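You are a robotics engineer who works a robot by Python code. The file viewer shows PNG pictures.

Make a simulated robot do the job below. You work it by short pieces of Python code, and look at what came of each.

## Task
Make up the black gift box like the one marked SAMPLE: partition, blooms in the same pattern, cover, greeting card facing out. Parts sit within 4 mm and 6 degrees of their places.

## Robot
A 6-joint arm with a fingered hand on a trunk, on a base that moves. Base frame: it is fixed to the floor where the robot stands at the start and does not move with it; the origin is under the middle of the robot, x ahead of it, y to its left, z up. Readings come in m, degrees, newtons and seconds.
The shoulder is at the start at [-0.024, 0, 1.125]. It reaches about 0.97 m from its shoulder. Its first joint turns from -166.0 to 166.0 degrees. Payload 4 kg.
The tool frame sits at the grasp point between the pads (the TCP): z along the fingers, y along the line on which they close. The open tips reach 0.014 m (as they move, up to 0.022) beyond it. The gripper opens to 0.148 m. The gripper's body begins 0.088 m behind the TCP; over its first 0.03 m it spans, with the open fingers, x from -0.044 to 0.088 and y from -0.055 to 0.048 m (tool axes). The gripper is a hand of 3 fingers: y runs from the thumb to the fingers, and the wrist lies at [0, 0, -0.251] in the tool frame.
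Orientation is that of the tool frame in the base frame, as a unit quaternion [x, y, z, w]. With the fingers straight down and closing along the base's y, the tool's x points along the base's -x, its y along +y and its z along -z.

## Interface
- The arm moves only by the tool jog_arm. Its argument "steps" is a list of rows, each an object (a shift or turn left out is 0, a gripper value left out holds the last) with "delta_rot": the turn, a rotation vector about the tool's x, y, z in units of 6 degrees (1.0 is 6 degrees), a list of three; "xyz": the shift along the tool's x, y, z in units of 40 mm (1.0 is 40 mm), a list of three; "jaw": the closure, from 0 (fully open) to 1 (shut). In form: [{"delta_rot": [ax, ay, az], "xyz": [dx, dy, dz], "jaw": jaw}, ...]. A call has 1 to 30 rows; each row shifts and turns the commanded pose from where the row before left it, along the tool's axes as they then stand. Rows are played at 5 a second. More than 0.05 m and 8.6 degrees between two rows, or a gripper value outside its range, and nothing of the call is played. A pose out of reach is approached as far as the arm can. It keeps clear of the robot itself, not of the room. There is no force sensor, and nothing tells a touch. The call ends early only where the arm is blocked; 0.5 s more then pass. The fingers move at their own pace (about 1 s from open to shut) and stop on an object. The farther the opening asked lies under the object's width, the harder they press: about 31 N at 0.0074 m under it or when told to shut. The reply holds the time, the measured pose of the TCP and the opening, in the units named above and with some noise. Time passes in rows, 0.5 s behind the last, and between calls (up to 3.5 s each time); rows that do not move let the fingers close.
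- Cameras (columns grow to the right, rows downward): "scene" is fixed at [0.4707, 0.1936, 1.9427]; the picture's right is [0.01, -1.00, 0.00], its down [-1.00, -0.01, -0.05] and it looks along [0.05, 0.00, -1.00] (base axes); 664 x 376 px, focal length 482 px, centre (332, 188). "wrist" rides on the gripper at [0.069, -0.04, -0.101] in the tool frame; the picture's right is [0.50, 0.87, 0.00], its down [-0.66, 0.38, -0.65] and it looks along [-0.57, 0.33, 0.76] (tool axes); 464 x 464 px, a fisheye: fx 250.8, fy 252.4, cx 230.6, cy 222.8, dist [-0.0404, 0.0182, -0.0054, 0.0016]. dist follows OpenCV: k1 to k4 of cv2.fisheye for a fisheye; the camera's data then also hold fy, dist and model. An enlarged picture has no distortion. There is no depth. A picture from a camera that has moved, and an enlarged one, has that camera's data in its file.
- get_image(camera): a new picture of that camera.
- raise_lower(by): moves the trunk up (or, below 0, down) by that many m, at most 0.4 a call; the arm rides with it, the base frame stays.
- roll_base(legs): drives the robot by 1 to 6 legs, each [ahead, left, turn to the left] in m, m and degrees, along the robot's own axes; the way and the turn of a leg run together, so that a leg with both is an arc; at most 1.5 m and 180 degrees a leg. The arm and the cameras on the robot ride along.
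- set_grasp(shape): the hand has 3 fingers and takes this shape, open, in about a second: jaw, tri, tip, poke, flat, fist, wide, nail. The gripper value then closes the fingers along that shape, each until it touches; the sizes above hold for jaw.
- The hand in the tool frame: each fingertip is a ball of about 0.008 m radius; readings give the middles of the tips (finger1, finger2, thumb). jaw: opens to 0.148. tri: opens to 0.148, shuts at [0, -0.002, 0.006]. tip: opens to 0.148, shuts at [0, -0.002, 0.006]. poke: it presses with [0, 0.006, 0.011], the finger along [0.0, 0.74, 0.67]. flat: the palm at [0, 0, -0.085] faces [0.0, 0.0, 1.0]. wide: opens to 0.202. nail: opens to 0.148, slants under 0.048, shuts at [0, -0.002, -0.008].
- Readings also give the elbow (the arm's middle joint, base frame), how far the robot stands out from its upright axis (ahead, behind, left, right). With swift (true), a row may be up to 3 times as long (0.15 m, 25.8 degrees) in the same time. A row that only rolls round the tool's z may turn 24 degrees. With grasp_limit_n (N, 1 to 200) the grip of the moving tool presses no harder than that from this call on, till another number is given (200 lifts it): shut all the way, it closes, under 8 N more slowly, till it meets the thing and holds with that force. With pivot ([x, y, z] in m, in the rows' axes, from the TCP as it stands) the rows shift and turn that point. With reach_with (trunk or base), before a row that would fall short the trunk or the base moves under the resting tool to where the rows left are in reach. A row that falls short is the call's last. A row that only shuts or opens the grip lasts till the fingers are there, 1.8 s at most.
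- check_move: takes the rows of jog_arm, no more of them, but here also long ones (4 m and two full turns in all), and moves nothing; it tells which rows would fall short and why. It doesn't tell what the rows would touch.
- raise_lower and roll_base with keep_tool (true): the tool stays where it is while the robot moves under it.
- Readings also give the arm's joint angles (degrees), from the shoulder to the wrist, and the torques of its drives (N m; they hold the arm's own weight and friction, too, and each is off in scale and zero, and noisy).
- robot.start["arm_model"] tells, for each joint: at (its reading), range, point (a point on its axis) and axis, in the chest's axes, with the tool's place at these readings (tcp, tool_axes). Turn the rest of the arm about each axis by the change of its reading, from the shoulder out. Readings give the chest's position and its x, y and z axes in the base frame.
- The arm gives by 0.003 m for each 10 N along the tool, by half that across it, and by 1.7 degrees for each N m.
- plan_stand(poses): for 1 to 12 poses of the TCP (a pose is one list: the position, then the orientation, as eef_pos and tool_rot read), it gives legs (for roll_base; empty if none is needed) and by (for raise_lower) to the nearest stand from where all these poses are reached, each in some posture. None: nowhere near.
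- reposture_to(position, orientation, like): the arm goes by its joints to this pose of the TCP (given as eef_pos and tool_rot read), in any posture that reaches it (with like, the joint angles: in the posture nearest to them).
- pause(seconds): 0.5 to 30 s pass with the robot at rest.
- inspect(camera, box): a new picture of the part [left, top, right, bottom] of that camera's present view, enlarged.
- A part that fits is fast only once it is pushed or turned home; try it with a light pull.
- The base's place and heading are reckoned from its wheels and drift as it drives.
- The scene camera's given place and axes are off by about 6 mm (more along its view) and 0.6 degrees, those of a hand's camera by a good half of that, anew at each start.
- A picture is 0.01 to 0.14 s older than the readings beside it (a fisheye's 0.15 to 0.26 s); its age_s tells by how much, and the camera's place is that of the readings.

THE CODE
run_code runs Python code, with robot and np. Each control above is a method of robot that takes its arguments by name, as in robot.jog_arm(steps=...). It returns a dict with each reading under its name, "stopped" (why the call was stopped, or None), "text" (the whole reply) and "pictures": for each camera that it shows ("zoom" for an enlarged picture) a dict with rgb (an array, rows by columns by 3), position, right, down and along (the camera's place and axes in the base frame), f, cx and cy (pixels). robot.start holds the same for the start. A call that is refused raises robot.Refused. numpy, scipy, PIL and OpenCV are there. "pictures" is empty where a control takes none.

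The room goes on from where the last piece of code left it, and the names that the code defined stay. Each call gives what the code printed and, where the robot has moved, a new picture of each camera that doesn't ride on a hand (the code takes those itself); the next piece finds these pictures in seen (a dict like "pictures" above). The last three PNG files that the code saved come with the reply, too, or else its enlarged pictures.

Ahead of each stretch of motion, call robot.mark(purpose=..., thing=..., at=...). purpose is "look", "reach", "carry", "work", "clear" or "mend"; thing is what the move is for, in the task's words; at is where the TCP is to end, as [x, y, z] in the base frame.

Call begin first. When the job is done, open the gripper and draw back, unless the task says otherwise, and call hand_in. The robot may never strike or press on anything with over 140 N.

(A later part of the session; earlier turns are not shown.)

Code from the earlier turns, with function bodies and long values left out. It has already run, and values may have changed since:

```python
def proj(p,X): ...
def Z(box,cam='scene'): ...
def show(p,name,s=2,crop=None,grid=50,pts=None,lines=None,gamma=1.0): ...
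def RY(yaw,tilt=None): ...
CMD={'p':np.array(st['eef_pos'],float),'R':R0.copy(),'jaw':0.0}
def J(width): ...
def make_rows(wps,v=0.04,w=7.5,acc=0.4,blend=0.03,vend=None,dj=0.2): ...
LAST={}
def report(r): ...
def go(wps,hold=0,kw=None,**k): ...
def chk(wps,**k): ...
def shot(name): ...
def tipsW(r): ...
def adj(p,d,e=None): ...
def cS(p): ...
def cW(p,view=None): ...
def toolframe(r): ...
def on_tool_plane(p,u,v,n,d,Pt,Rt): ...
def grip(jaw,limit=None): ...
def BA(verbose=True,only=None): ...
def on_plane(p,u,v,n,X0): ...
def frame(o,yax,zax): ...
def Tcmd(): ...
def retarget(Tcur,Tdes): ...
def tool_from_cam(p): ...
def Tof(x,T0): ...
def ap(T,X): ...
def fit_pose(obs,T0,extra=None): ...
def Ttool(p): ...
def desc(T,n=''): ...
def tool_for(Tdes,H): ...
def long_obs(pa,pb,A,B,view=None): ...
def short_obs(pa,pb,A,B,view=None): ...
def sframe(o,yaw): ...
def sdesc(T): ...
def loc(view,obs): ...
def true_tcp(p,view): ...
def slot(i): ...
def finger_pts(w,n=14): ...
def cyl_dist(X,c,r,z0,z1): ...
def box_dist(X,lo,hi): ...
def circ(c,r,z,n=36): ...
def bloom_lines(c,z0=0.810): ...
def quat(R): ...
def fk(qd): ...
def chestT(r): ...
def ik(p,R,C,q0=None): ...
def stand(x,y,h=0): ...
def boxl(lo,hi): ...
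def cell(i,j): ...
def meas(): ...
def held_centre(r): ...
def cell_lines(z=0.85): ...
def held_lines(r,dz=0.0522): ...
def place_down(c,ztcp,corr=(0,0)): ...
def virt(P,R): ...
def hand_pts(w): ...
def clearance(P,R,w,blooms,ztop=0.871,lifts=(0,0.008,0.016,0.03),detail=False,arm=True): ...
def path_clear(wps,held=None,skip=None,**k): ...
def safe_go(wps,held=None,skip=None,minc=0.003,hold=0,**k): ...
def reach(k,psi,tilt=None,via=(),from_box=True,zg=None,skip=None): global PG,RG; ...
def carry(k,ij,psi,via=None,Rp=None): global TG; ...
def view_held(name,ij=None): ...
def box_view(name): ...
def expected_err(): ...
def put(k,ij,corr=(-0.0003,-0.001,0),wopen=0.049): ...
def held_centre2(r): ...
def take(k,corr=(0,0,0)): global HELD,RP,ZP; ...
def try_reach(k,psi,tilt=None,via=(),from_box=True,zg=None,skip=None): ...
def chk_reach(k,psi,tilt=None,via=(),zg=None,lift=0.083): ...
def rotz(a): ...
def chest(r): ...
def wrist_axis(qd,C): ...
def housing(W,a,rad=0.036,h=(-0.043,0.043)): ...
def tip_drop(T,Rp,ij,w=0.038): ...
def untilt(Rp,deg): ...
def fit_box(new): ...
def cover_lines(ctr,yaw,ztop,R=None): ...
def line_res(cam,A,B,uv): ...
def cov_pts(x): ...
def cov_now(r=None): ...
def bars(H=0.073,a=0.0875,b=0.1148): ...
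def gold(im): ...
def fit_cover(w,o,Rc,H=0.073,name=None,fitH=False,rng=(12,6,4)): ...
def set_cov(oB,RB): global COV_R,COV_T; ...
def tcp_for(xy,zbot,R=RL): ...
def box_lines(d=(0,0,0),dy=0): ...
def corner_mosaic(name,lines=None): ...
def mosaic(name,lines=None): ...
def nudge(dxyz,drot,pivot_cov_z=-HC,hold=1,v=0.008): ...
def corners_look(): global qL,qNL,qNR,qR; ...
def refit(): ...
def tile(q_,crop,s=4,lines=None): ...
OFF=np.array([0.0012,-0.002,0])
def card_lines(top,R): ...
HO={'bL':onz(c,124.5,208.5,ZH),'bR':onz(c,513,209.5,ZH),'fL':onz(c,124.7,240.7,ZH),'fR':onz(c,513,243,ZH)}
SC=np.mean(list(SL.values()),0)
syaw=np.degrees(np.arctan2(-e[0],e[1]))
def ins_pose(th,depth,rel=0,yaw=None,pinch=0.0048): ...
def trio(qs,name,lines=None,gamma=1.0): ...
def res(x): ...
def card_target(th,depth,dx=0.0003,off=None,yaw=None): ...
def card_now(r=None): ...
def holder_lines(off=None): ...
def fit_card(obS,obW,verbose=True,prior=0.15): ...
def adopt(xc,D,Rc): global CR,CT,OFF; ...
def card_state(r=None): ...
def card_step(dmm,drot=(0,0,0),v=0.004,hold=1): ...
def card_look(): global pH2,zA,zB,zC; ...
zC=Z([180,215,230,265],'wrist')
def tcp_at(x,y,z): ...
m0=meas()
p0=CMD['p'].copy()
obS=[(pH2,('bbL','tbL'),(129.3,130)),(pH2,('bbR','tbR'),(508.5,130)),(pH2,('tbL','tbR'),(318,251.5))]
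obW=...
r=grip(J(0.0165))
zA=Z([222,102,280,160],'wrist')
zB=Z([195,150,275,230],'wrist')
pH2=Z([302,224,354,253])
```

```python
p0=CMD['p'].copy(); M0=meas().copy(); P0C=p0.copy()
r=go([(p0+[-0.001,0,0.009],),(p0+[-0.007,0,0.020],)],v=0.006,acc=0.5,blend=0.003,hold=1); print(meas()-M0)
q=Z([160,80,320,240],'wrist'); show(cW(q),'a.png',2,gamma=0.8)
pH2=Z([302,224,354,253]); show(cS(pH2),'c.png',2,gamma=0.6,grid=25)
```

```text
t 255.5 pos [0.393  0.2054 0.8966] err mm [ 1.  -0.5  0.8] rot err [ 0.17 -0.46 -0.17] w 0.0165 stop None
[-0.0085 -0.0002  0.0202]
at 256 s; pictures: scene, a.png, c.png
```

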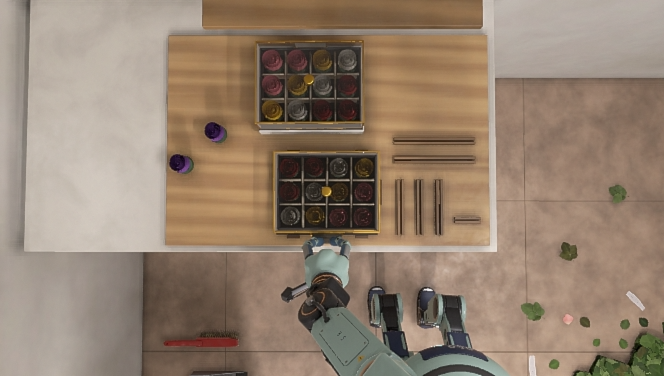

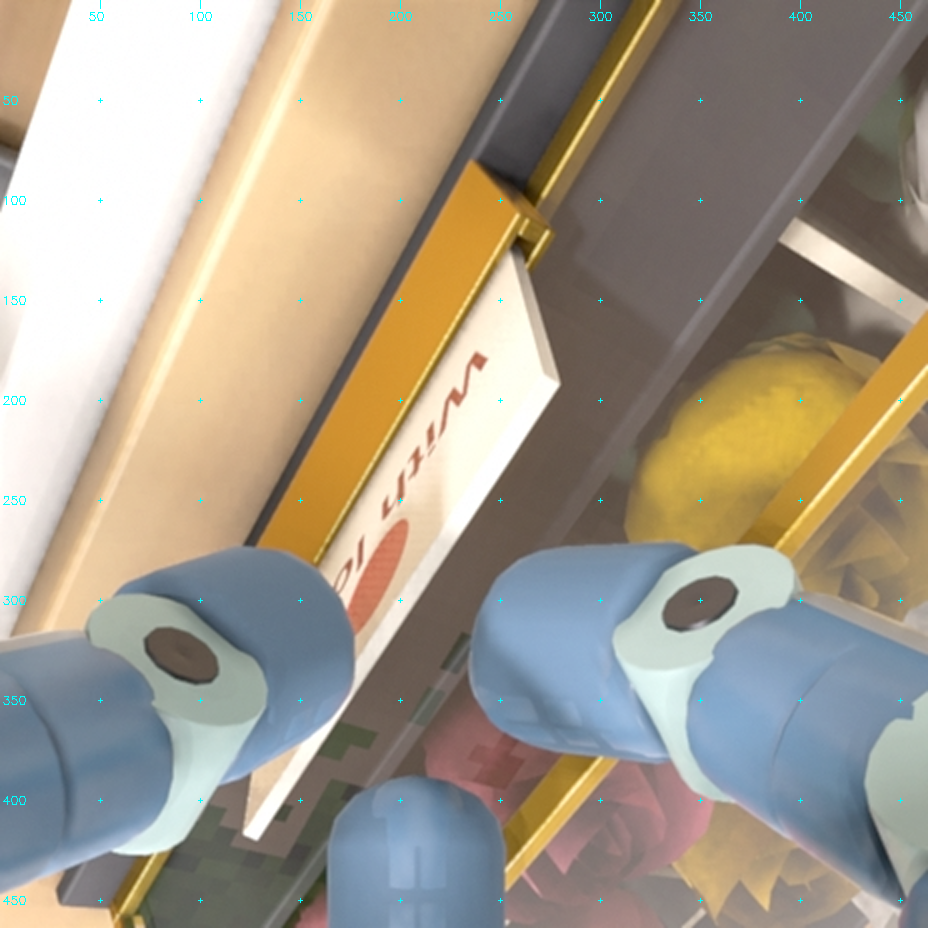

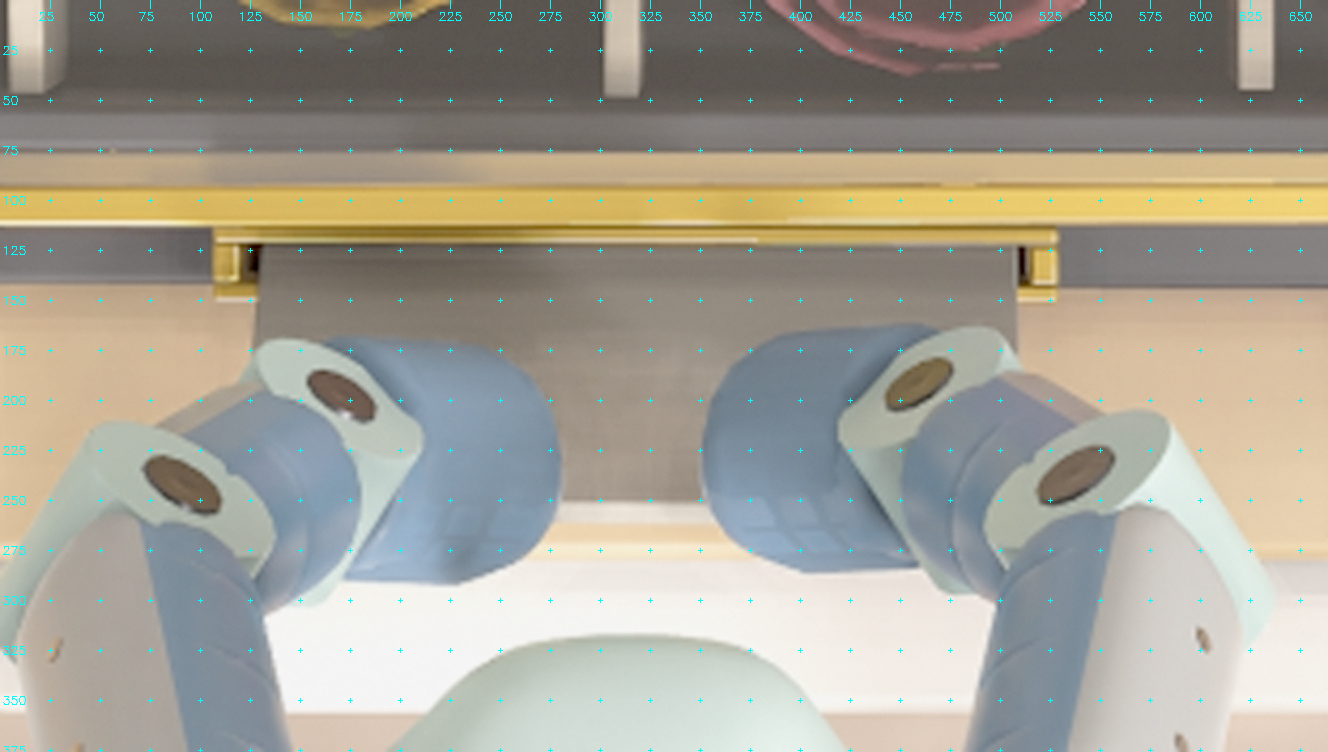

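```python
robot.mark(purpose='work',thing='greeting card, tipped upright in its holder',at=(M0+[-0.009,0,-0.011]).tolist())
e0=np.array([0.002,0,0])
rows1,path1=make_rows([(P0C+e0+[-0.032,0,0.019],),(P0C+e0+[-0.032,0,-0.010],),(P0C+[-0.009,0,-0.0112],)],v=0.0065,acc=0.5,blend=0.008)
print(len(rows1),[np.round((p_-P0C)*1000,1).tolist() for p_,_,_ in path1])
r=go([(P0C+e0+[-0.032,0,0.019],),(P0C+e0+[-0.032,0,-0.010],),(P0C+[-0.009,0,-0.0112],)],v=0.0065,acc=0.5,blend=0.008,hold=1); print(meas()-M0)
q=Z([160,80,320,240],'wrist'); show(cW(q),'a.png',2,gamma=0.8)
pH2=Z([302,224,354,253]); show(cS(pH2),'c.png',2,gamma=0.6,grid=25)
```

```text
12 [[-10.1, 0.0, 19.9], [-16.2, 0.0, 19.6], [-22.3, 0.0, 19.3], [-27.9, 0.0, 17.2], [-30.0, 0.0, 11.6], [-30.0, 0.0, 5.5], [-30.0, 0.0, -0.7], [-29.0, 0.0, -6.6], [-24.3, -0.0, -10.1], [-18.2, 0.0, -10.7], [-12.1, 0.0, -11.0], [-9.0, 0.0, -11.2]]
t 258.2 pos [0.3898 0.2047 0.8645] err mm [-0.2 -1.2 -0.1] rot err [ 0.07 -0.37 -0.11] w 0.0165 stop None
[-0.0117 -0.0009 -0.0119]
at 258 s; pictures: scene, a.png, c.png
```

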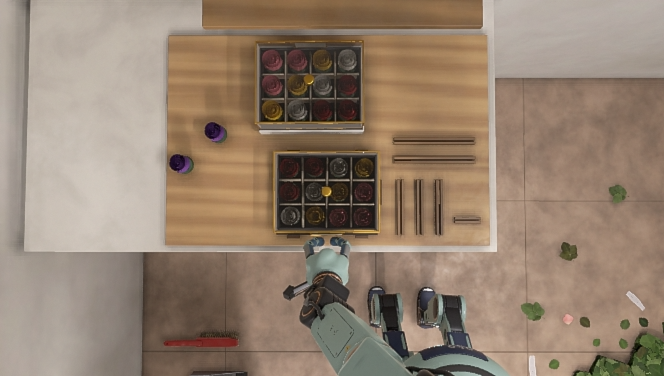

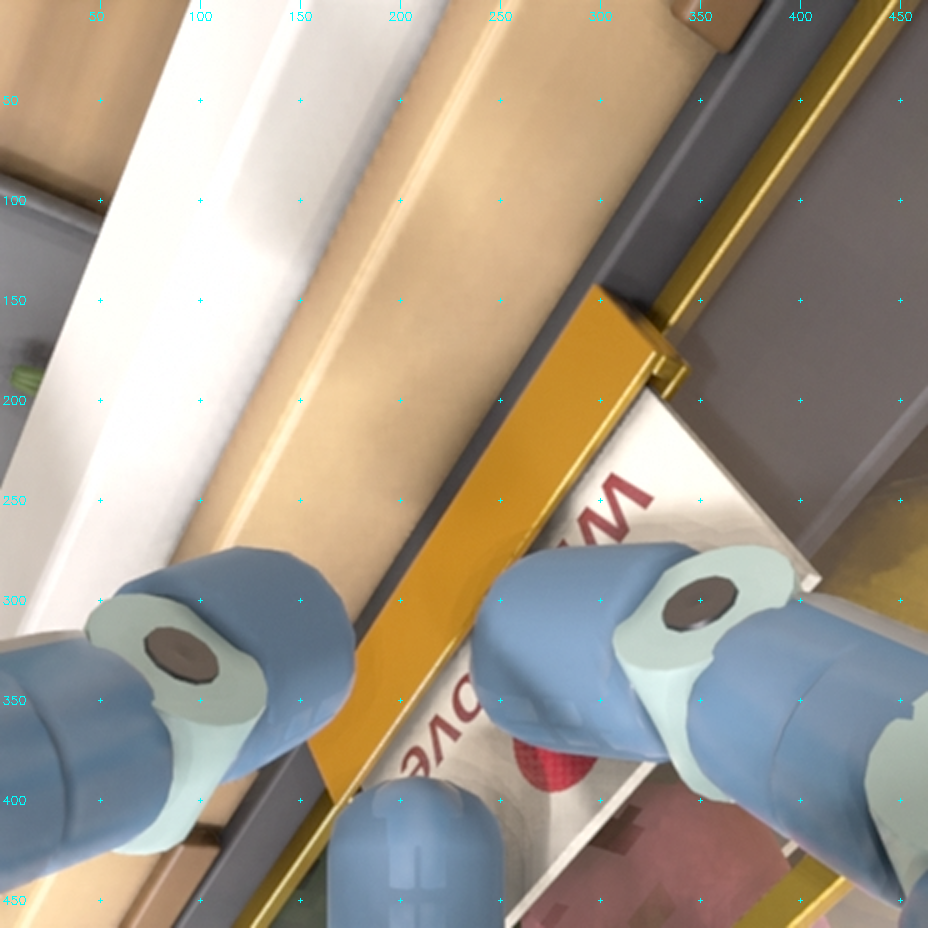

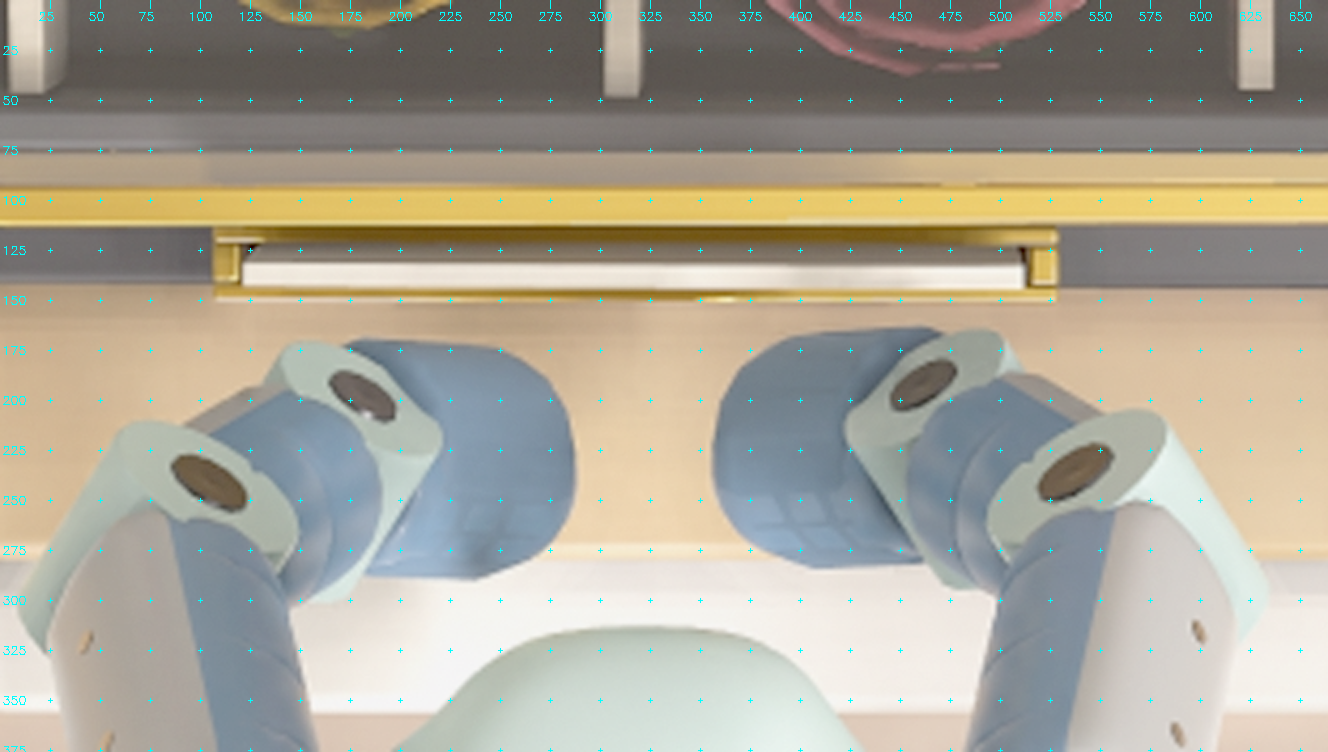

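```python
zD=Z([255,122,315,194],'wrist'); show(cW(zD),'a.png',2,gamma=0.9,grid=25)
zE=Z([215,200,285,270],'wrist'); show(cW(zE),'b.png',2,gamma=0.9,grid=25)
```

```text
at 258 s; pictures: a.png, b.png
```

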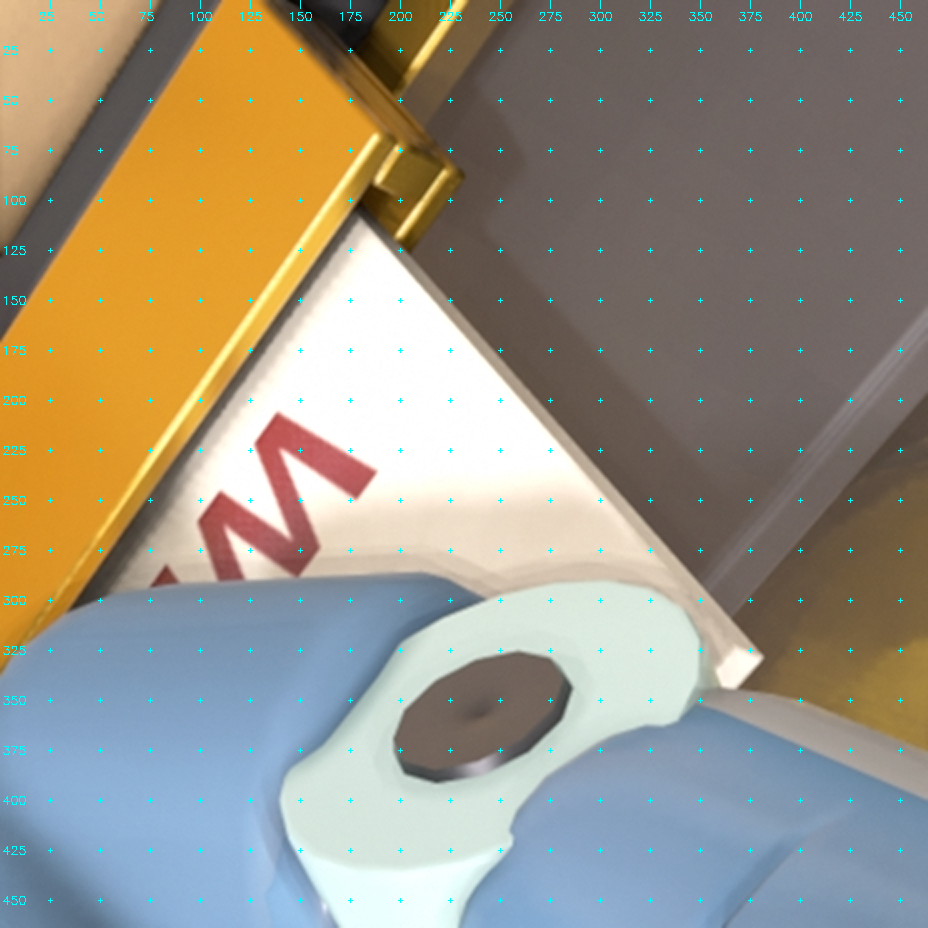

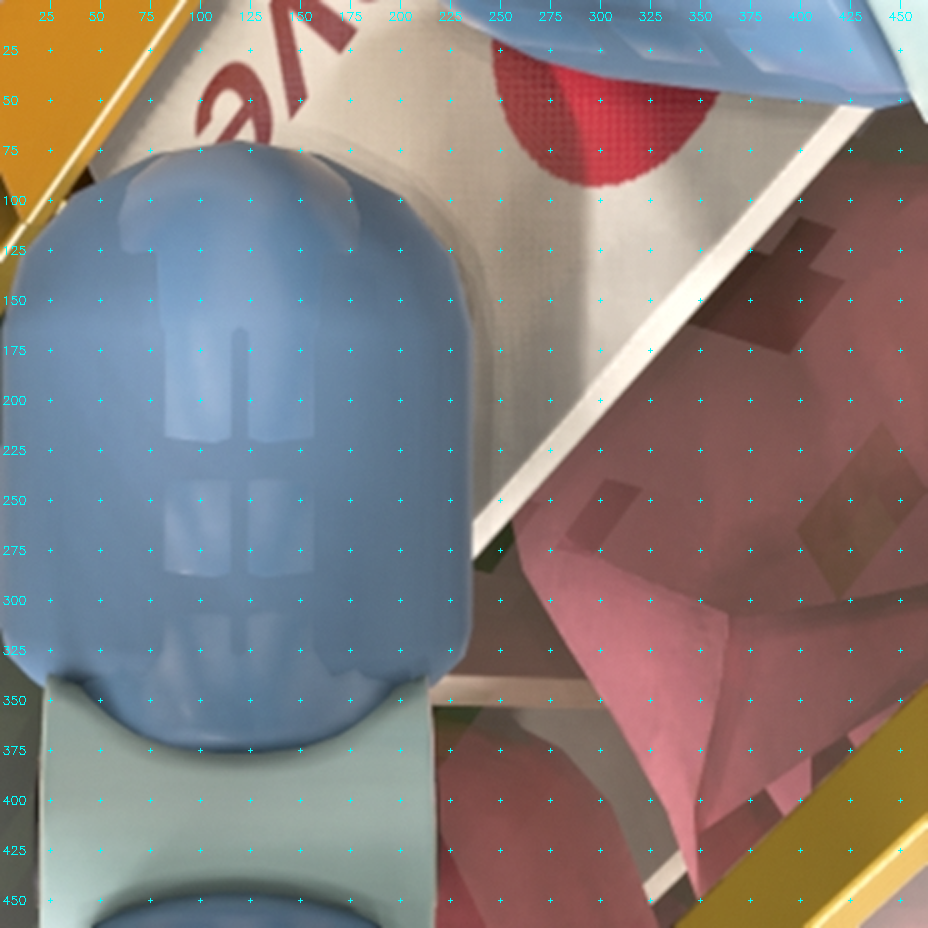

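```python
P,R=toolframe(LAST); top=SC+OFF+[0,0,0.035]; CT=R.T@(top-P); CR=R.T@rotz(syaw)
obS=[(pH2,'tbL',(121.3,131.3)),(pH2,'tfL',(121.3,143)),(pH2,'tbR',(511.5,132)),(pH2,'tfR',(511.5,144.3))]
obW=[(zD,('bfL','tfL'),(183,112)),(zD,('bbL','tbL'),(205,126)),(zD,'tfL',(368,321.5)),(zD,'tbL',(382,329)),(zE,('tfL','tfR'),(236,263)),(zE,('tfL','tfR'),(418,52)),(zE,('tbL','tbR'),(236,280)),(zE,('tbL','tbR'),(437,54)),
     (zD,('ofL','ofR'),(184,69)),(zD,('ofL','ofR'),(40,285)),(zD,'sfL',(186,92)),(zD,'sbL',(209,103)),(zD,'obL',(232.5,86)),(zD,'ofL',(188.5,64)),(zE,('ofL','ofR'),(90,0)),(zE,'ofR',(11,110))]
xc,D,Rc=fit_card(obS,obW,prior=0.1)
for k in ('tfL','tbL','tfR','tbR'): print(k,np.round(rotz(syaw).T@(D[k]-SC)*1000,2))
for h in (0.014,0.015,0.016): print(h,proj(cW(q),np.array([HO['fL']+OFF+xc[6:9]/1000-[0,0,h]])))
```

```text
x [ 0.87 -0.3  -1.06  0.05  0.14  0.07  1.   -0.72 -0.99] 
res [ 0.   0.6 -0.1 -0.5  0.5  1.1  0.5 -1.   0.8 -0.5  0.4  0.7 -0.7 -1.7 -0.4  1.7 -0.1 -0.2  2.3 -2.8 -0.9  0.2 -1.5 -0.1 -0.1 -0.7  1.7  0.8 -0.2
  0.6  0.8  0.   0.   0.   0.3 -0.2 -0.3  0.2 -0.1 -0.2]
bfL [ -0.25  33.74 -15.73]  bbL [  1.65  33.74 -15.73]  bfR [ -0.16 -34.26 -15.79]  bbR [  1.74 -34.26 -15.8 ]  
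lean/roll/yaw [0.06 0.14 0.07]
tfL [-0.12 33.69 33.97]
tbL [ 1.78 33.69 33.97]
tfR [ -0.04 -34.31  33.91]
tbR [  1.86 -34.31  33.9 ]
0.014 [[300.292 144.502]]
0.015 [[298.4292 142.4605]]
0.016 [[296.5809 140.4349]]
at 258 s; pictures: none, as the robot has not moved
```

```python
p0=CMD['p'].copy(); END=np.array([0.36,0.13,1.0])
robot.mark(purpose='clear',thing='finished gift box',at=END.tolist())
wp=[(p0+[-0.025,0,0.012],),(p0+[-0.035,-0.01,0.065],None,J(0.04)),(END,RY(90,[0,-15,0]),0.0)]
rows,_=make_rows(wp,v=0.03,w=6,acc=0.34,blend=0.015); t_=robot.check_move(steps=rows)['text']; print(len(rows),t_[:300]); assert 'every row is in reach' in t_
r=go(wp,v=0.03,w=6,acc=0.34,blend=0.015,hold=2)
pF=Z([236,34,420,250]); show(cS(pF),'a.png',3,crop=(170,0,500,376),gamma=0.7,grid=0)
pG=Z([262,140,394,246]); show(cS(pG),'b.png',2,gamma=0.6,lines=[circ(cell(i,j),0.0212,0.866) for i in range(3) for j in range(4)],grid=0)
w=robot.get_image(camera='wrist')['pictures']['wrist']; show(cW(w),'c.png',2,gamma=0.8,grid=0)
```

```text
9 every row is in reach
fingertips at the last pose, as now bent (base frame): [[0.369, 0.144, 0.997], [0.369, 0.116, 0.997], [0.346, 0.13, 0.991]]
t 260.8 pos [0.3593 0.1282 1.0002] err mm [-0.7 -1.8  0.2] rot err [ 0.08 -0.36  0.01] w 0.1477 stop None
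at 261 s; pictures: scene, a.png, b.png, c.png
```

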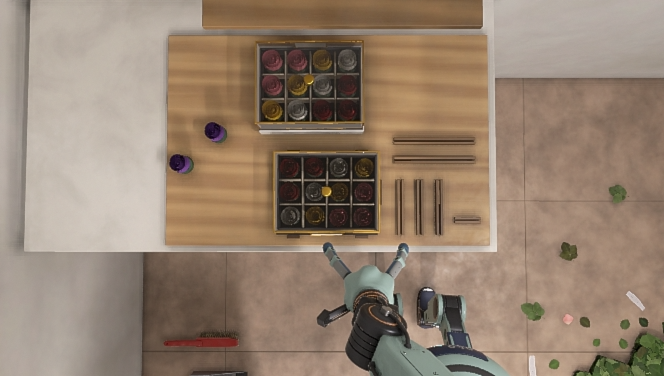

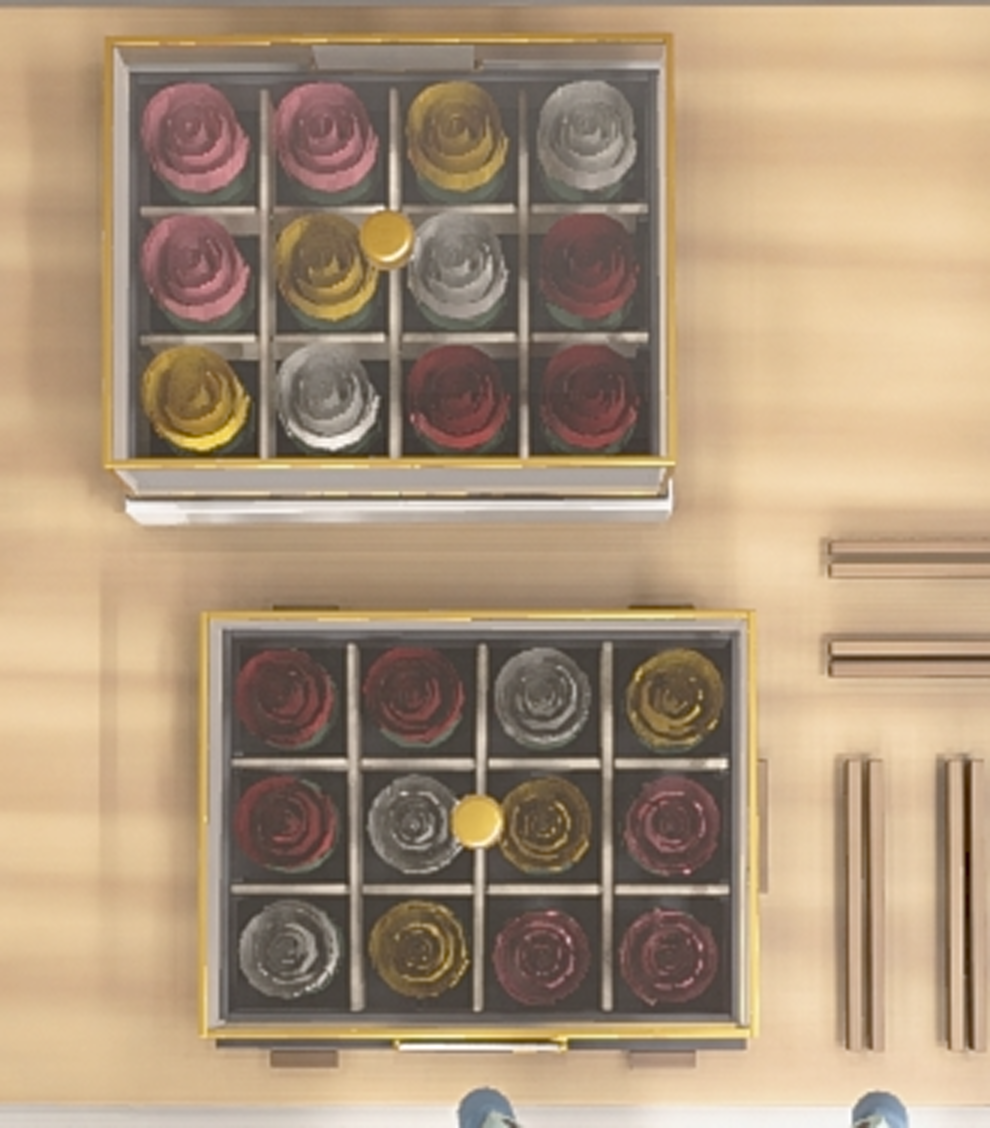

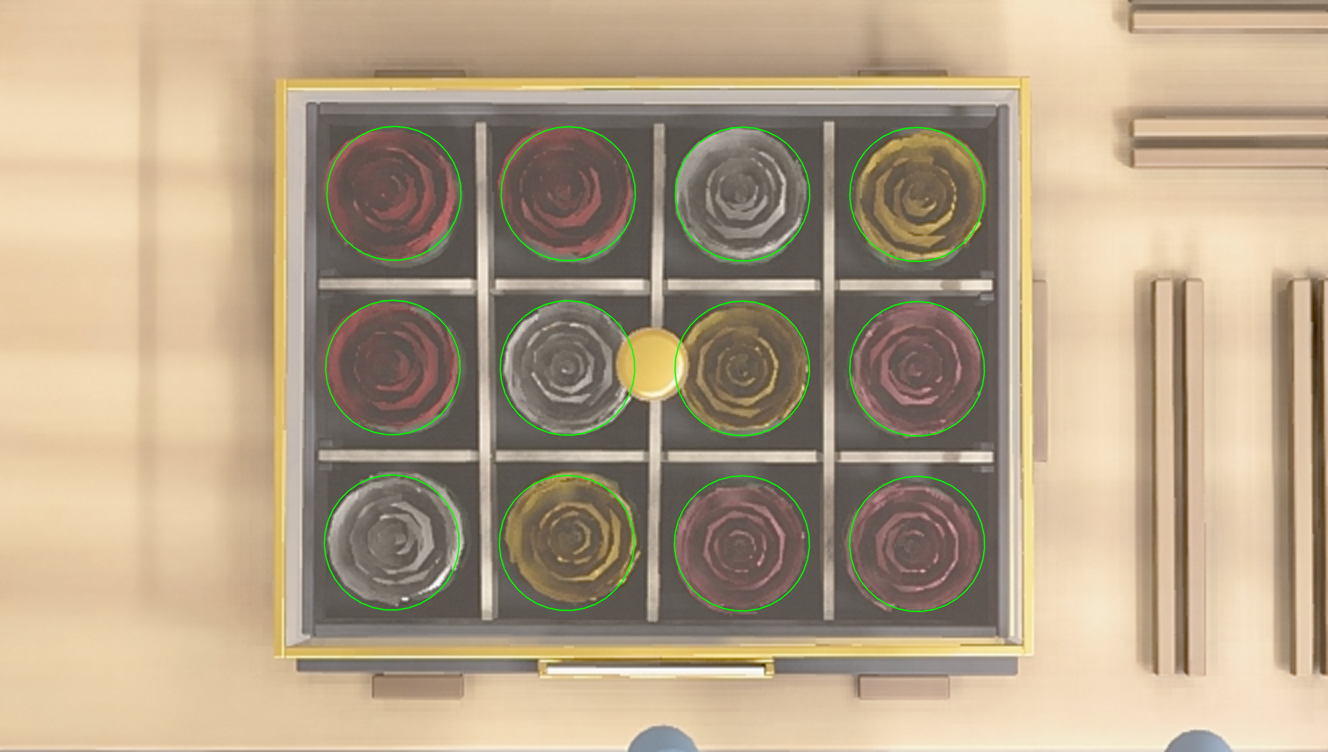

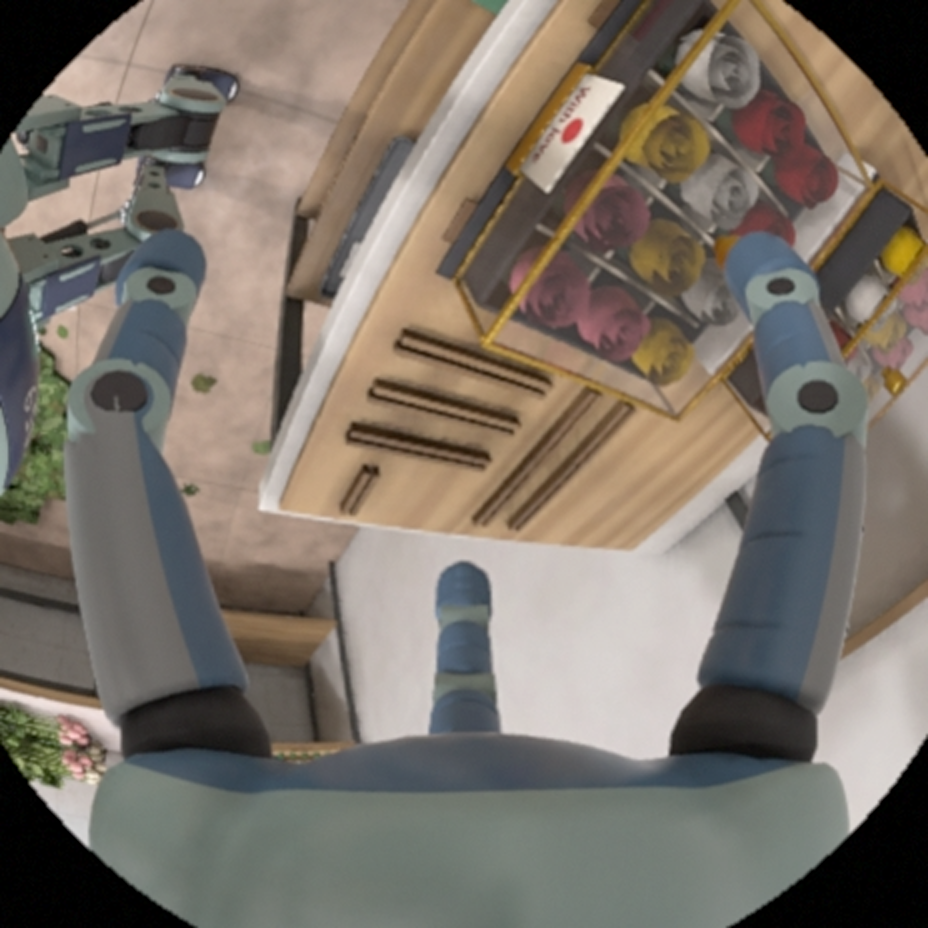

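```python
q=Z([205,5,345,185],'wrist'); show(cW(q),'a.png',2,gamma=0.7,grid=0)
pH2=Z([302,224,354,253]); show(cS(pH2),'b.png',1.5,gamma=0.6,grid=25)
```

```text
at 261 s; pictures: a.png, b.png
```

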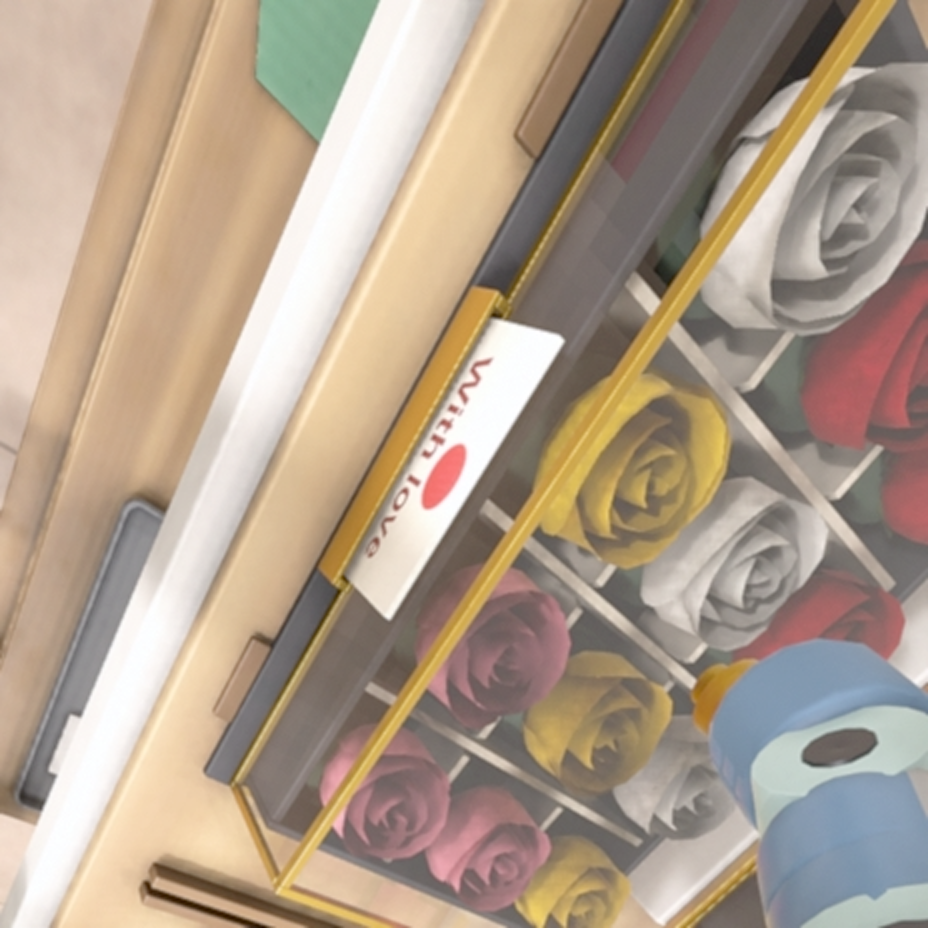

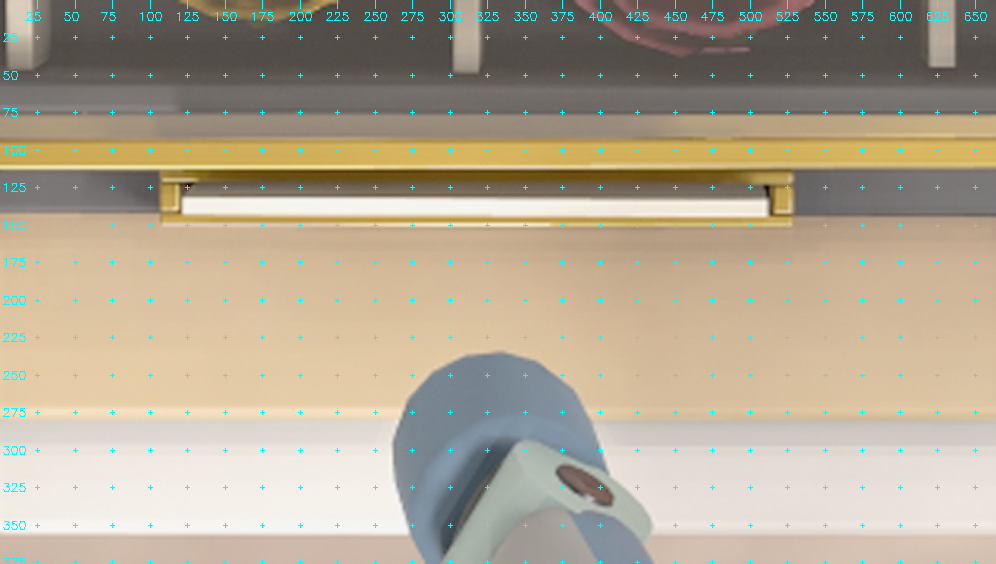

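Request:
hand_in()

```text
Handed in.
```

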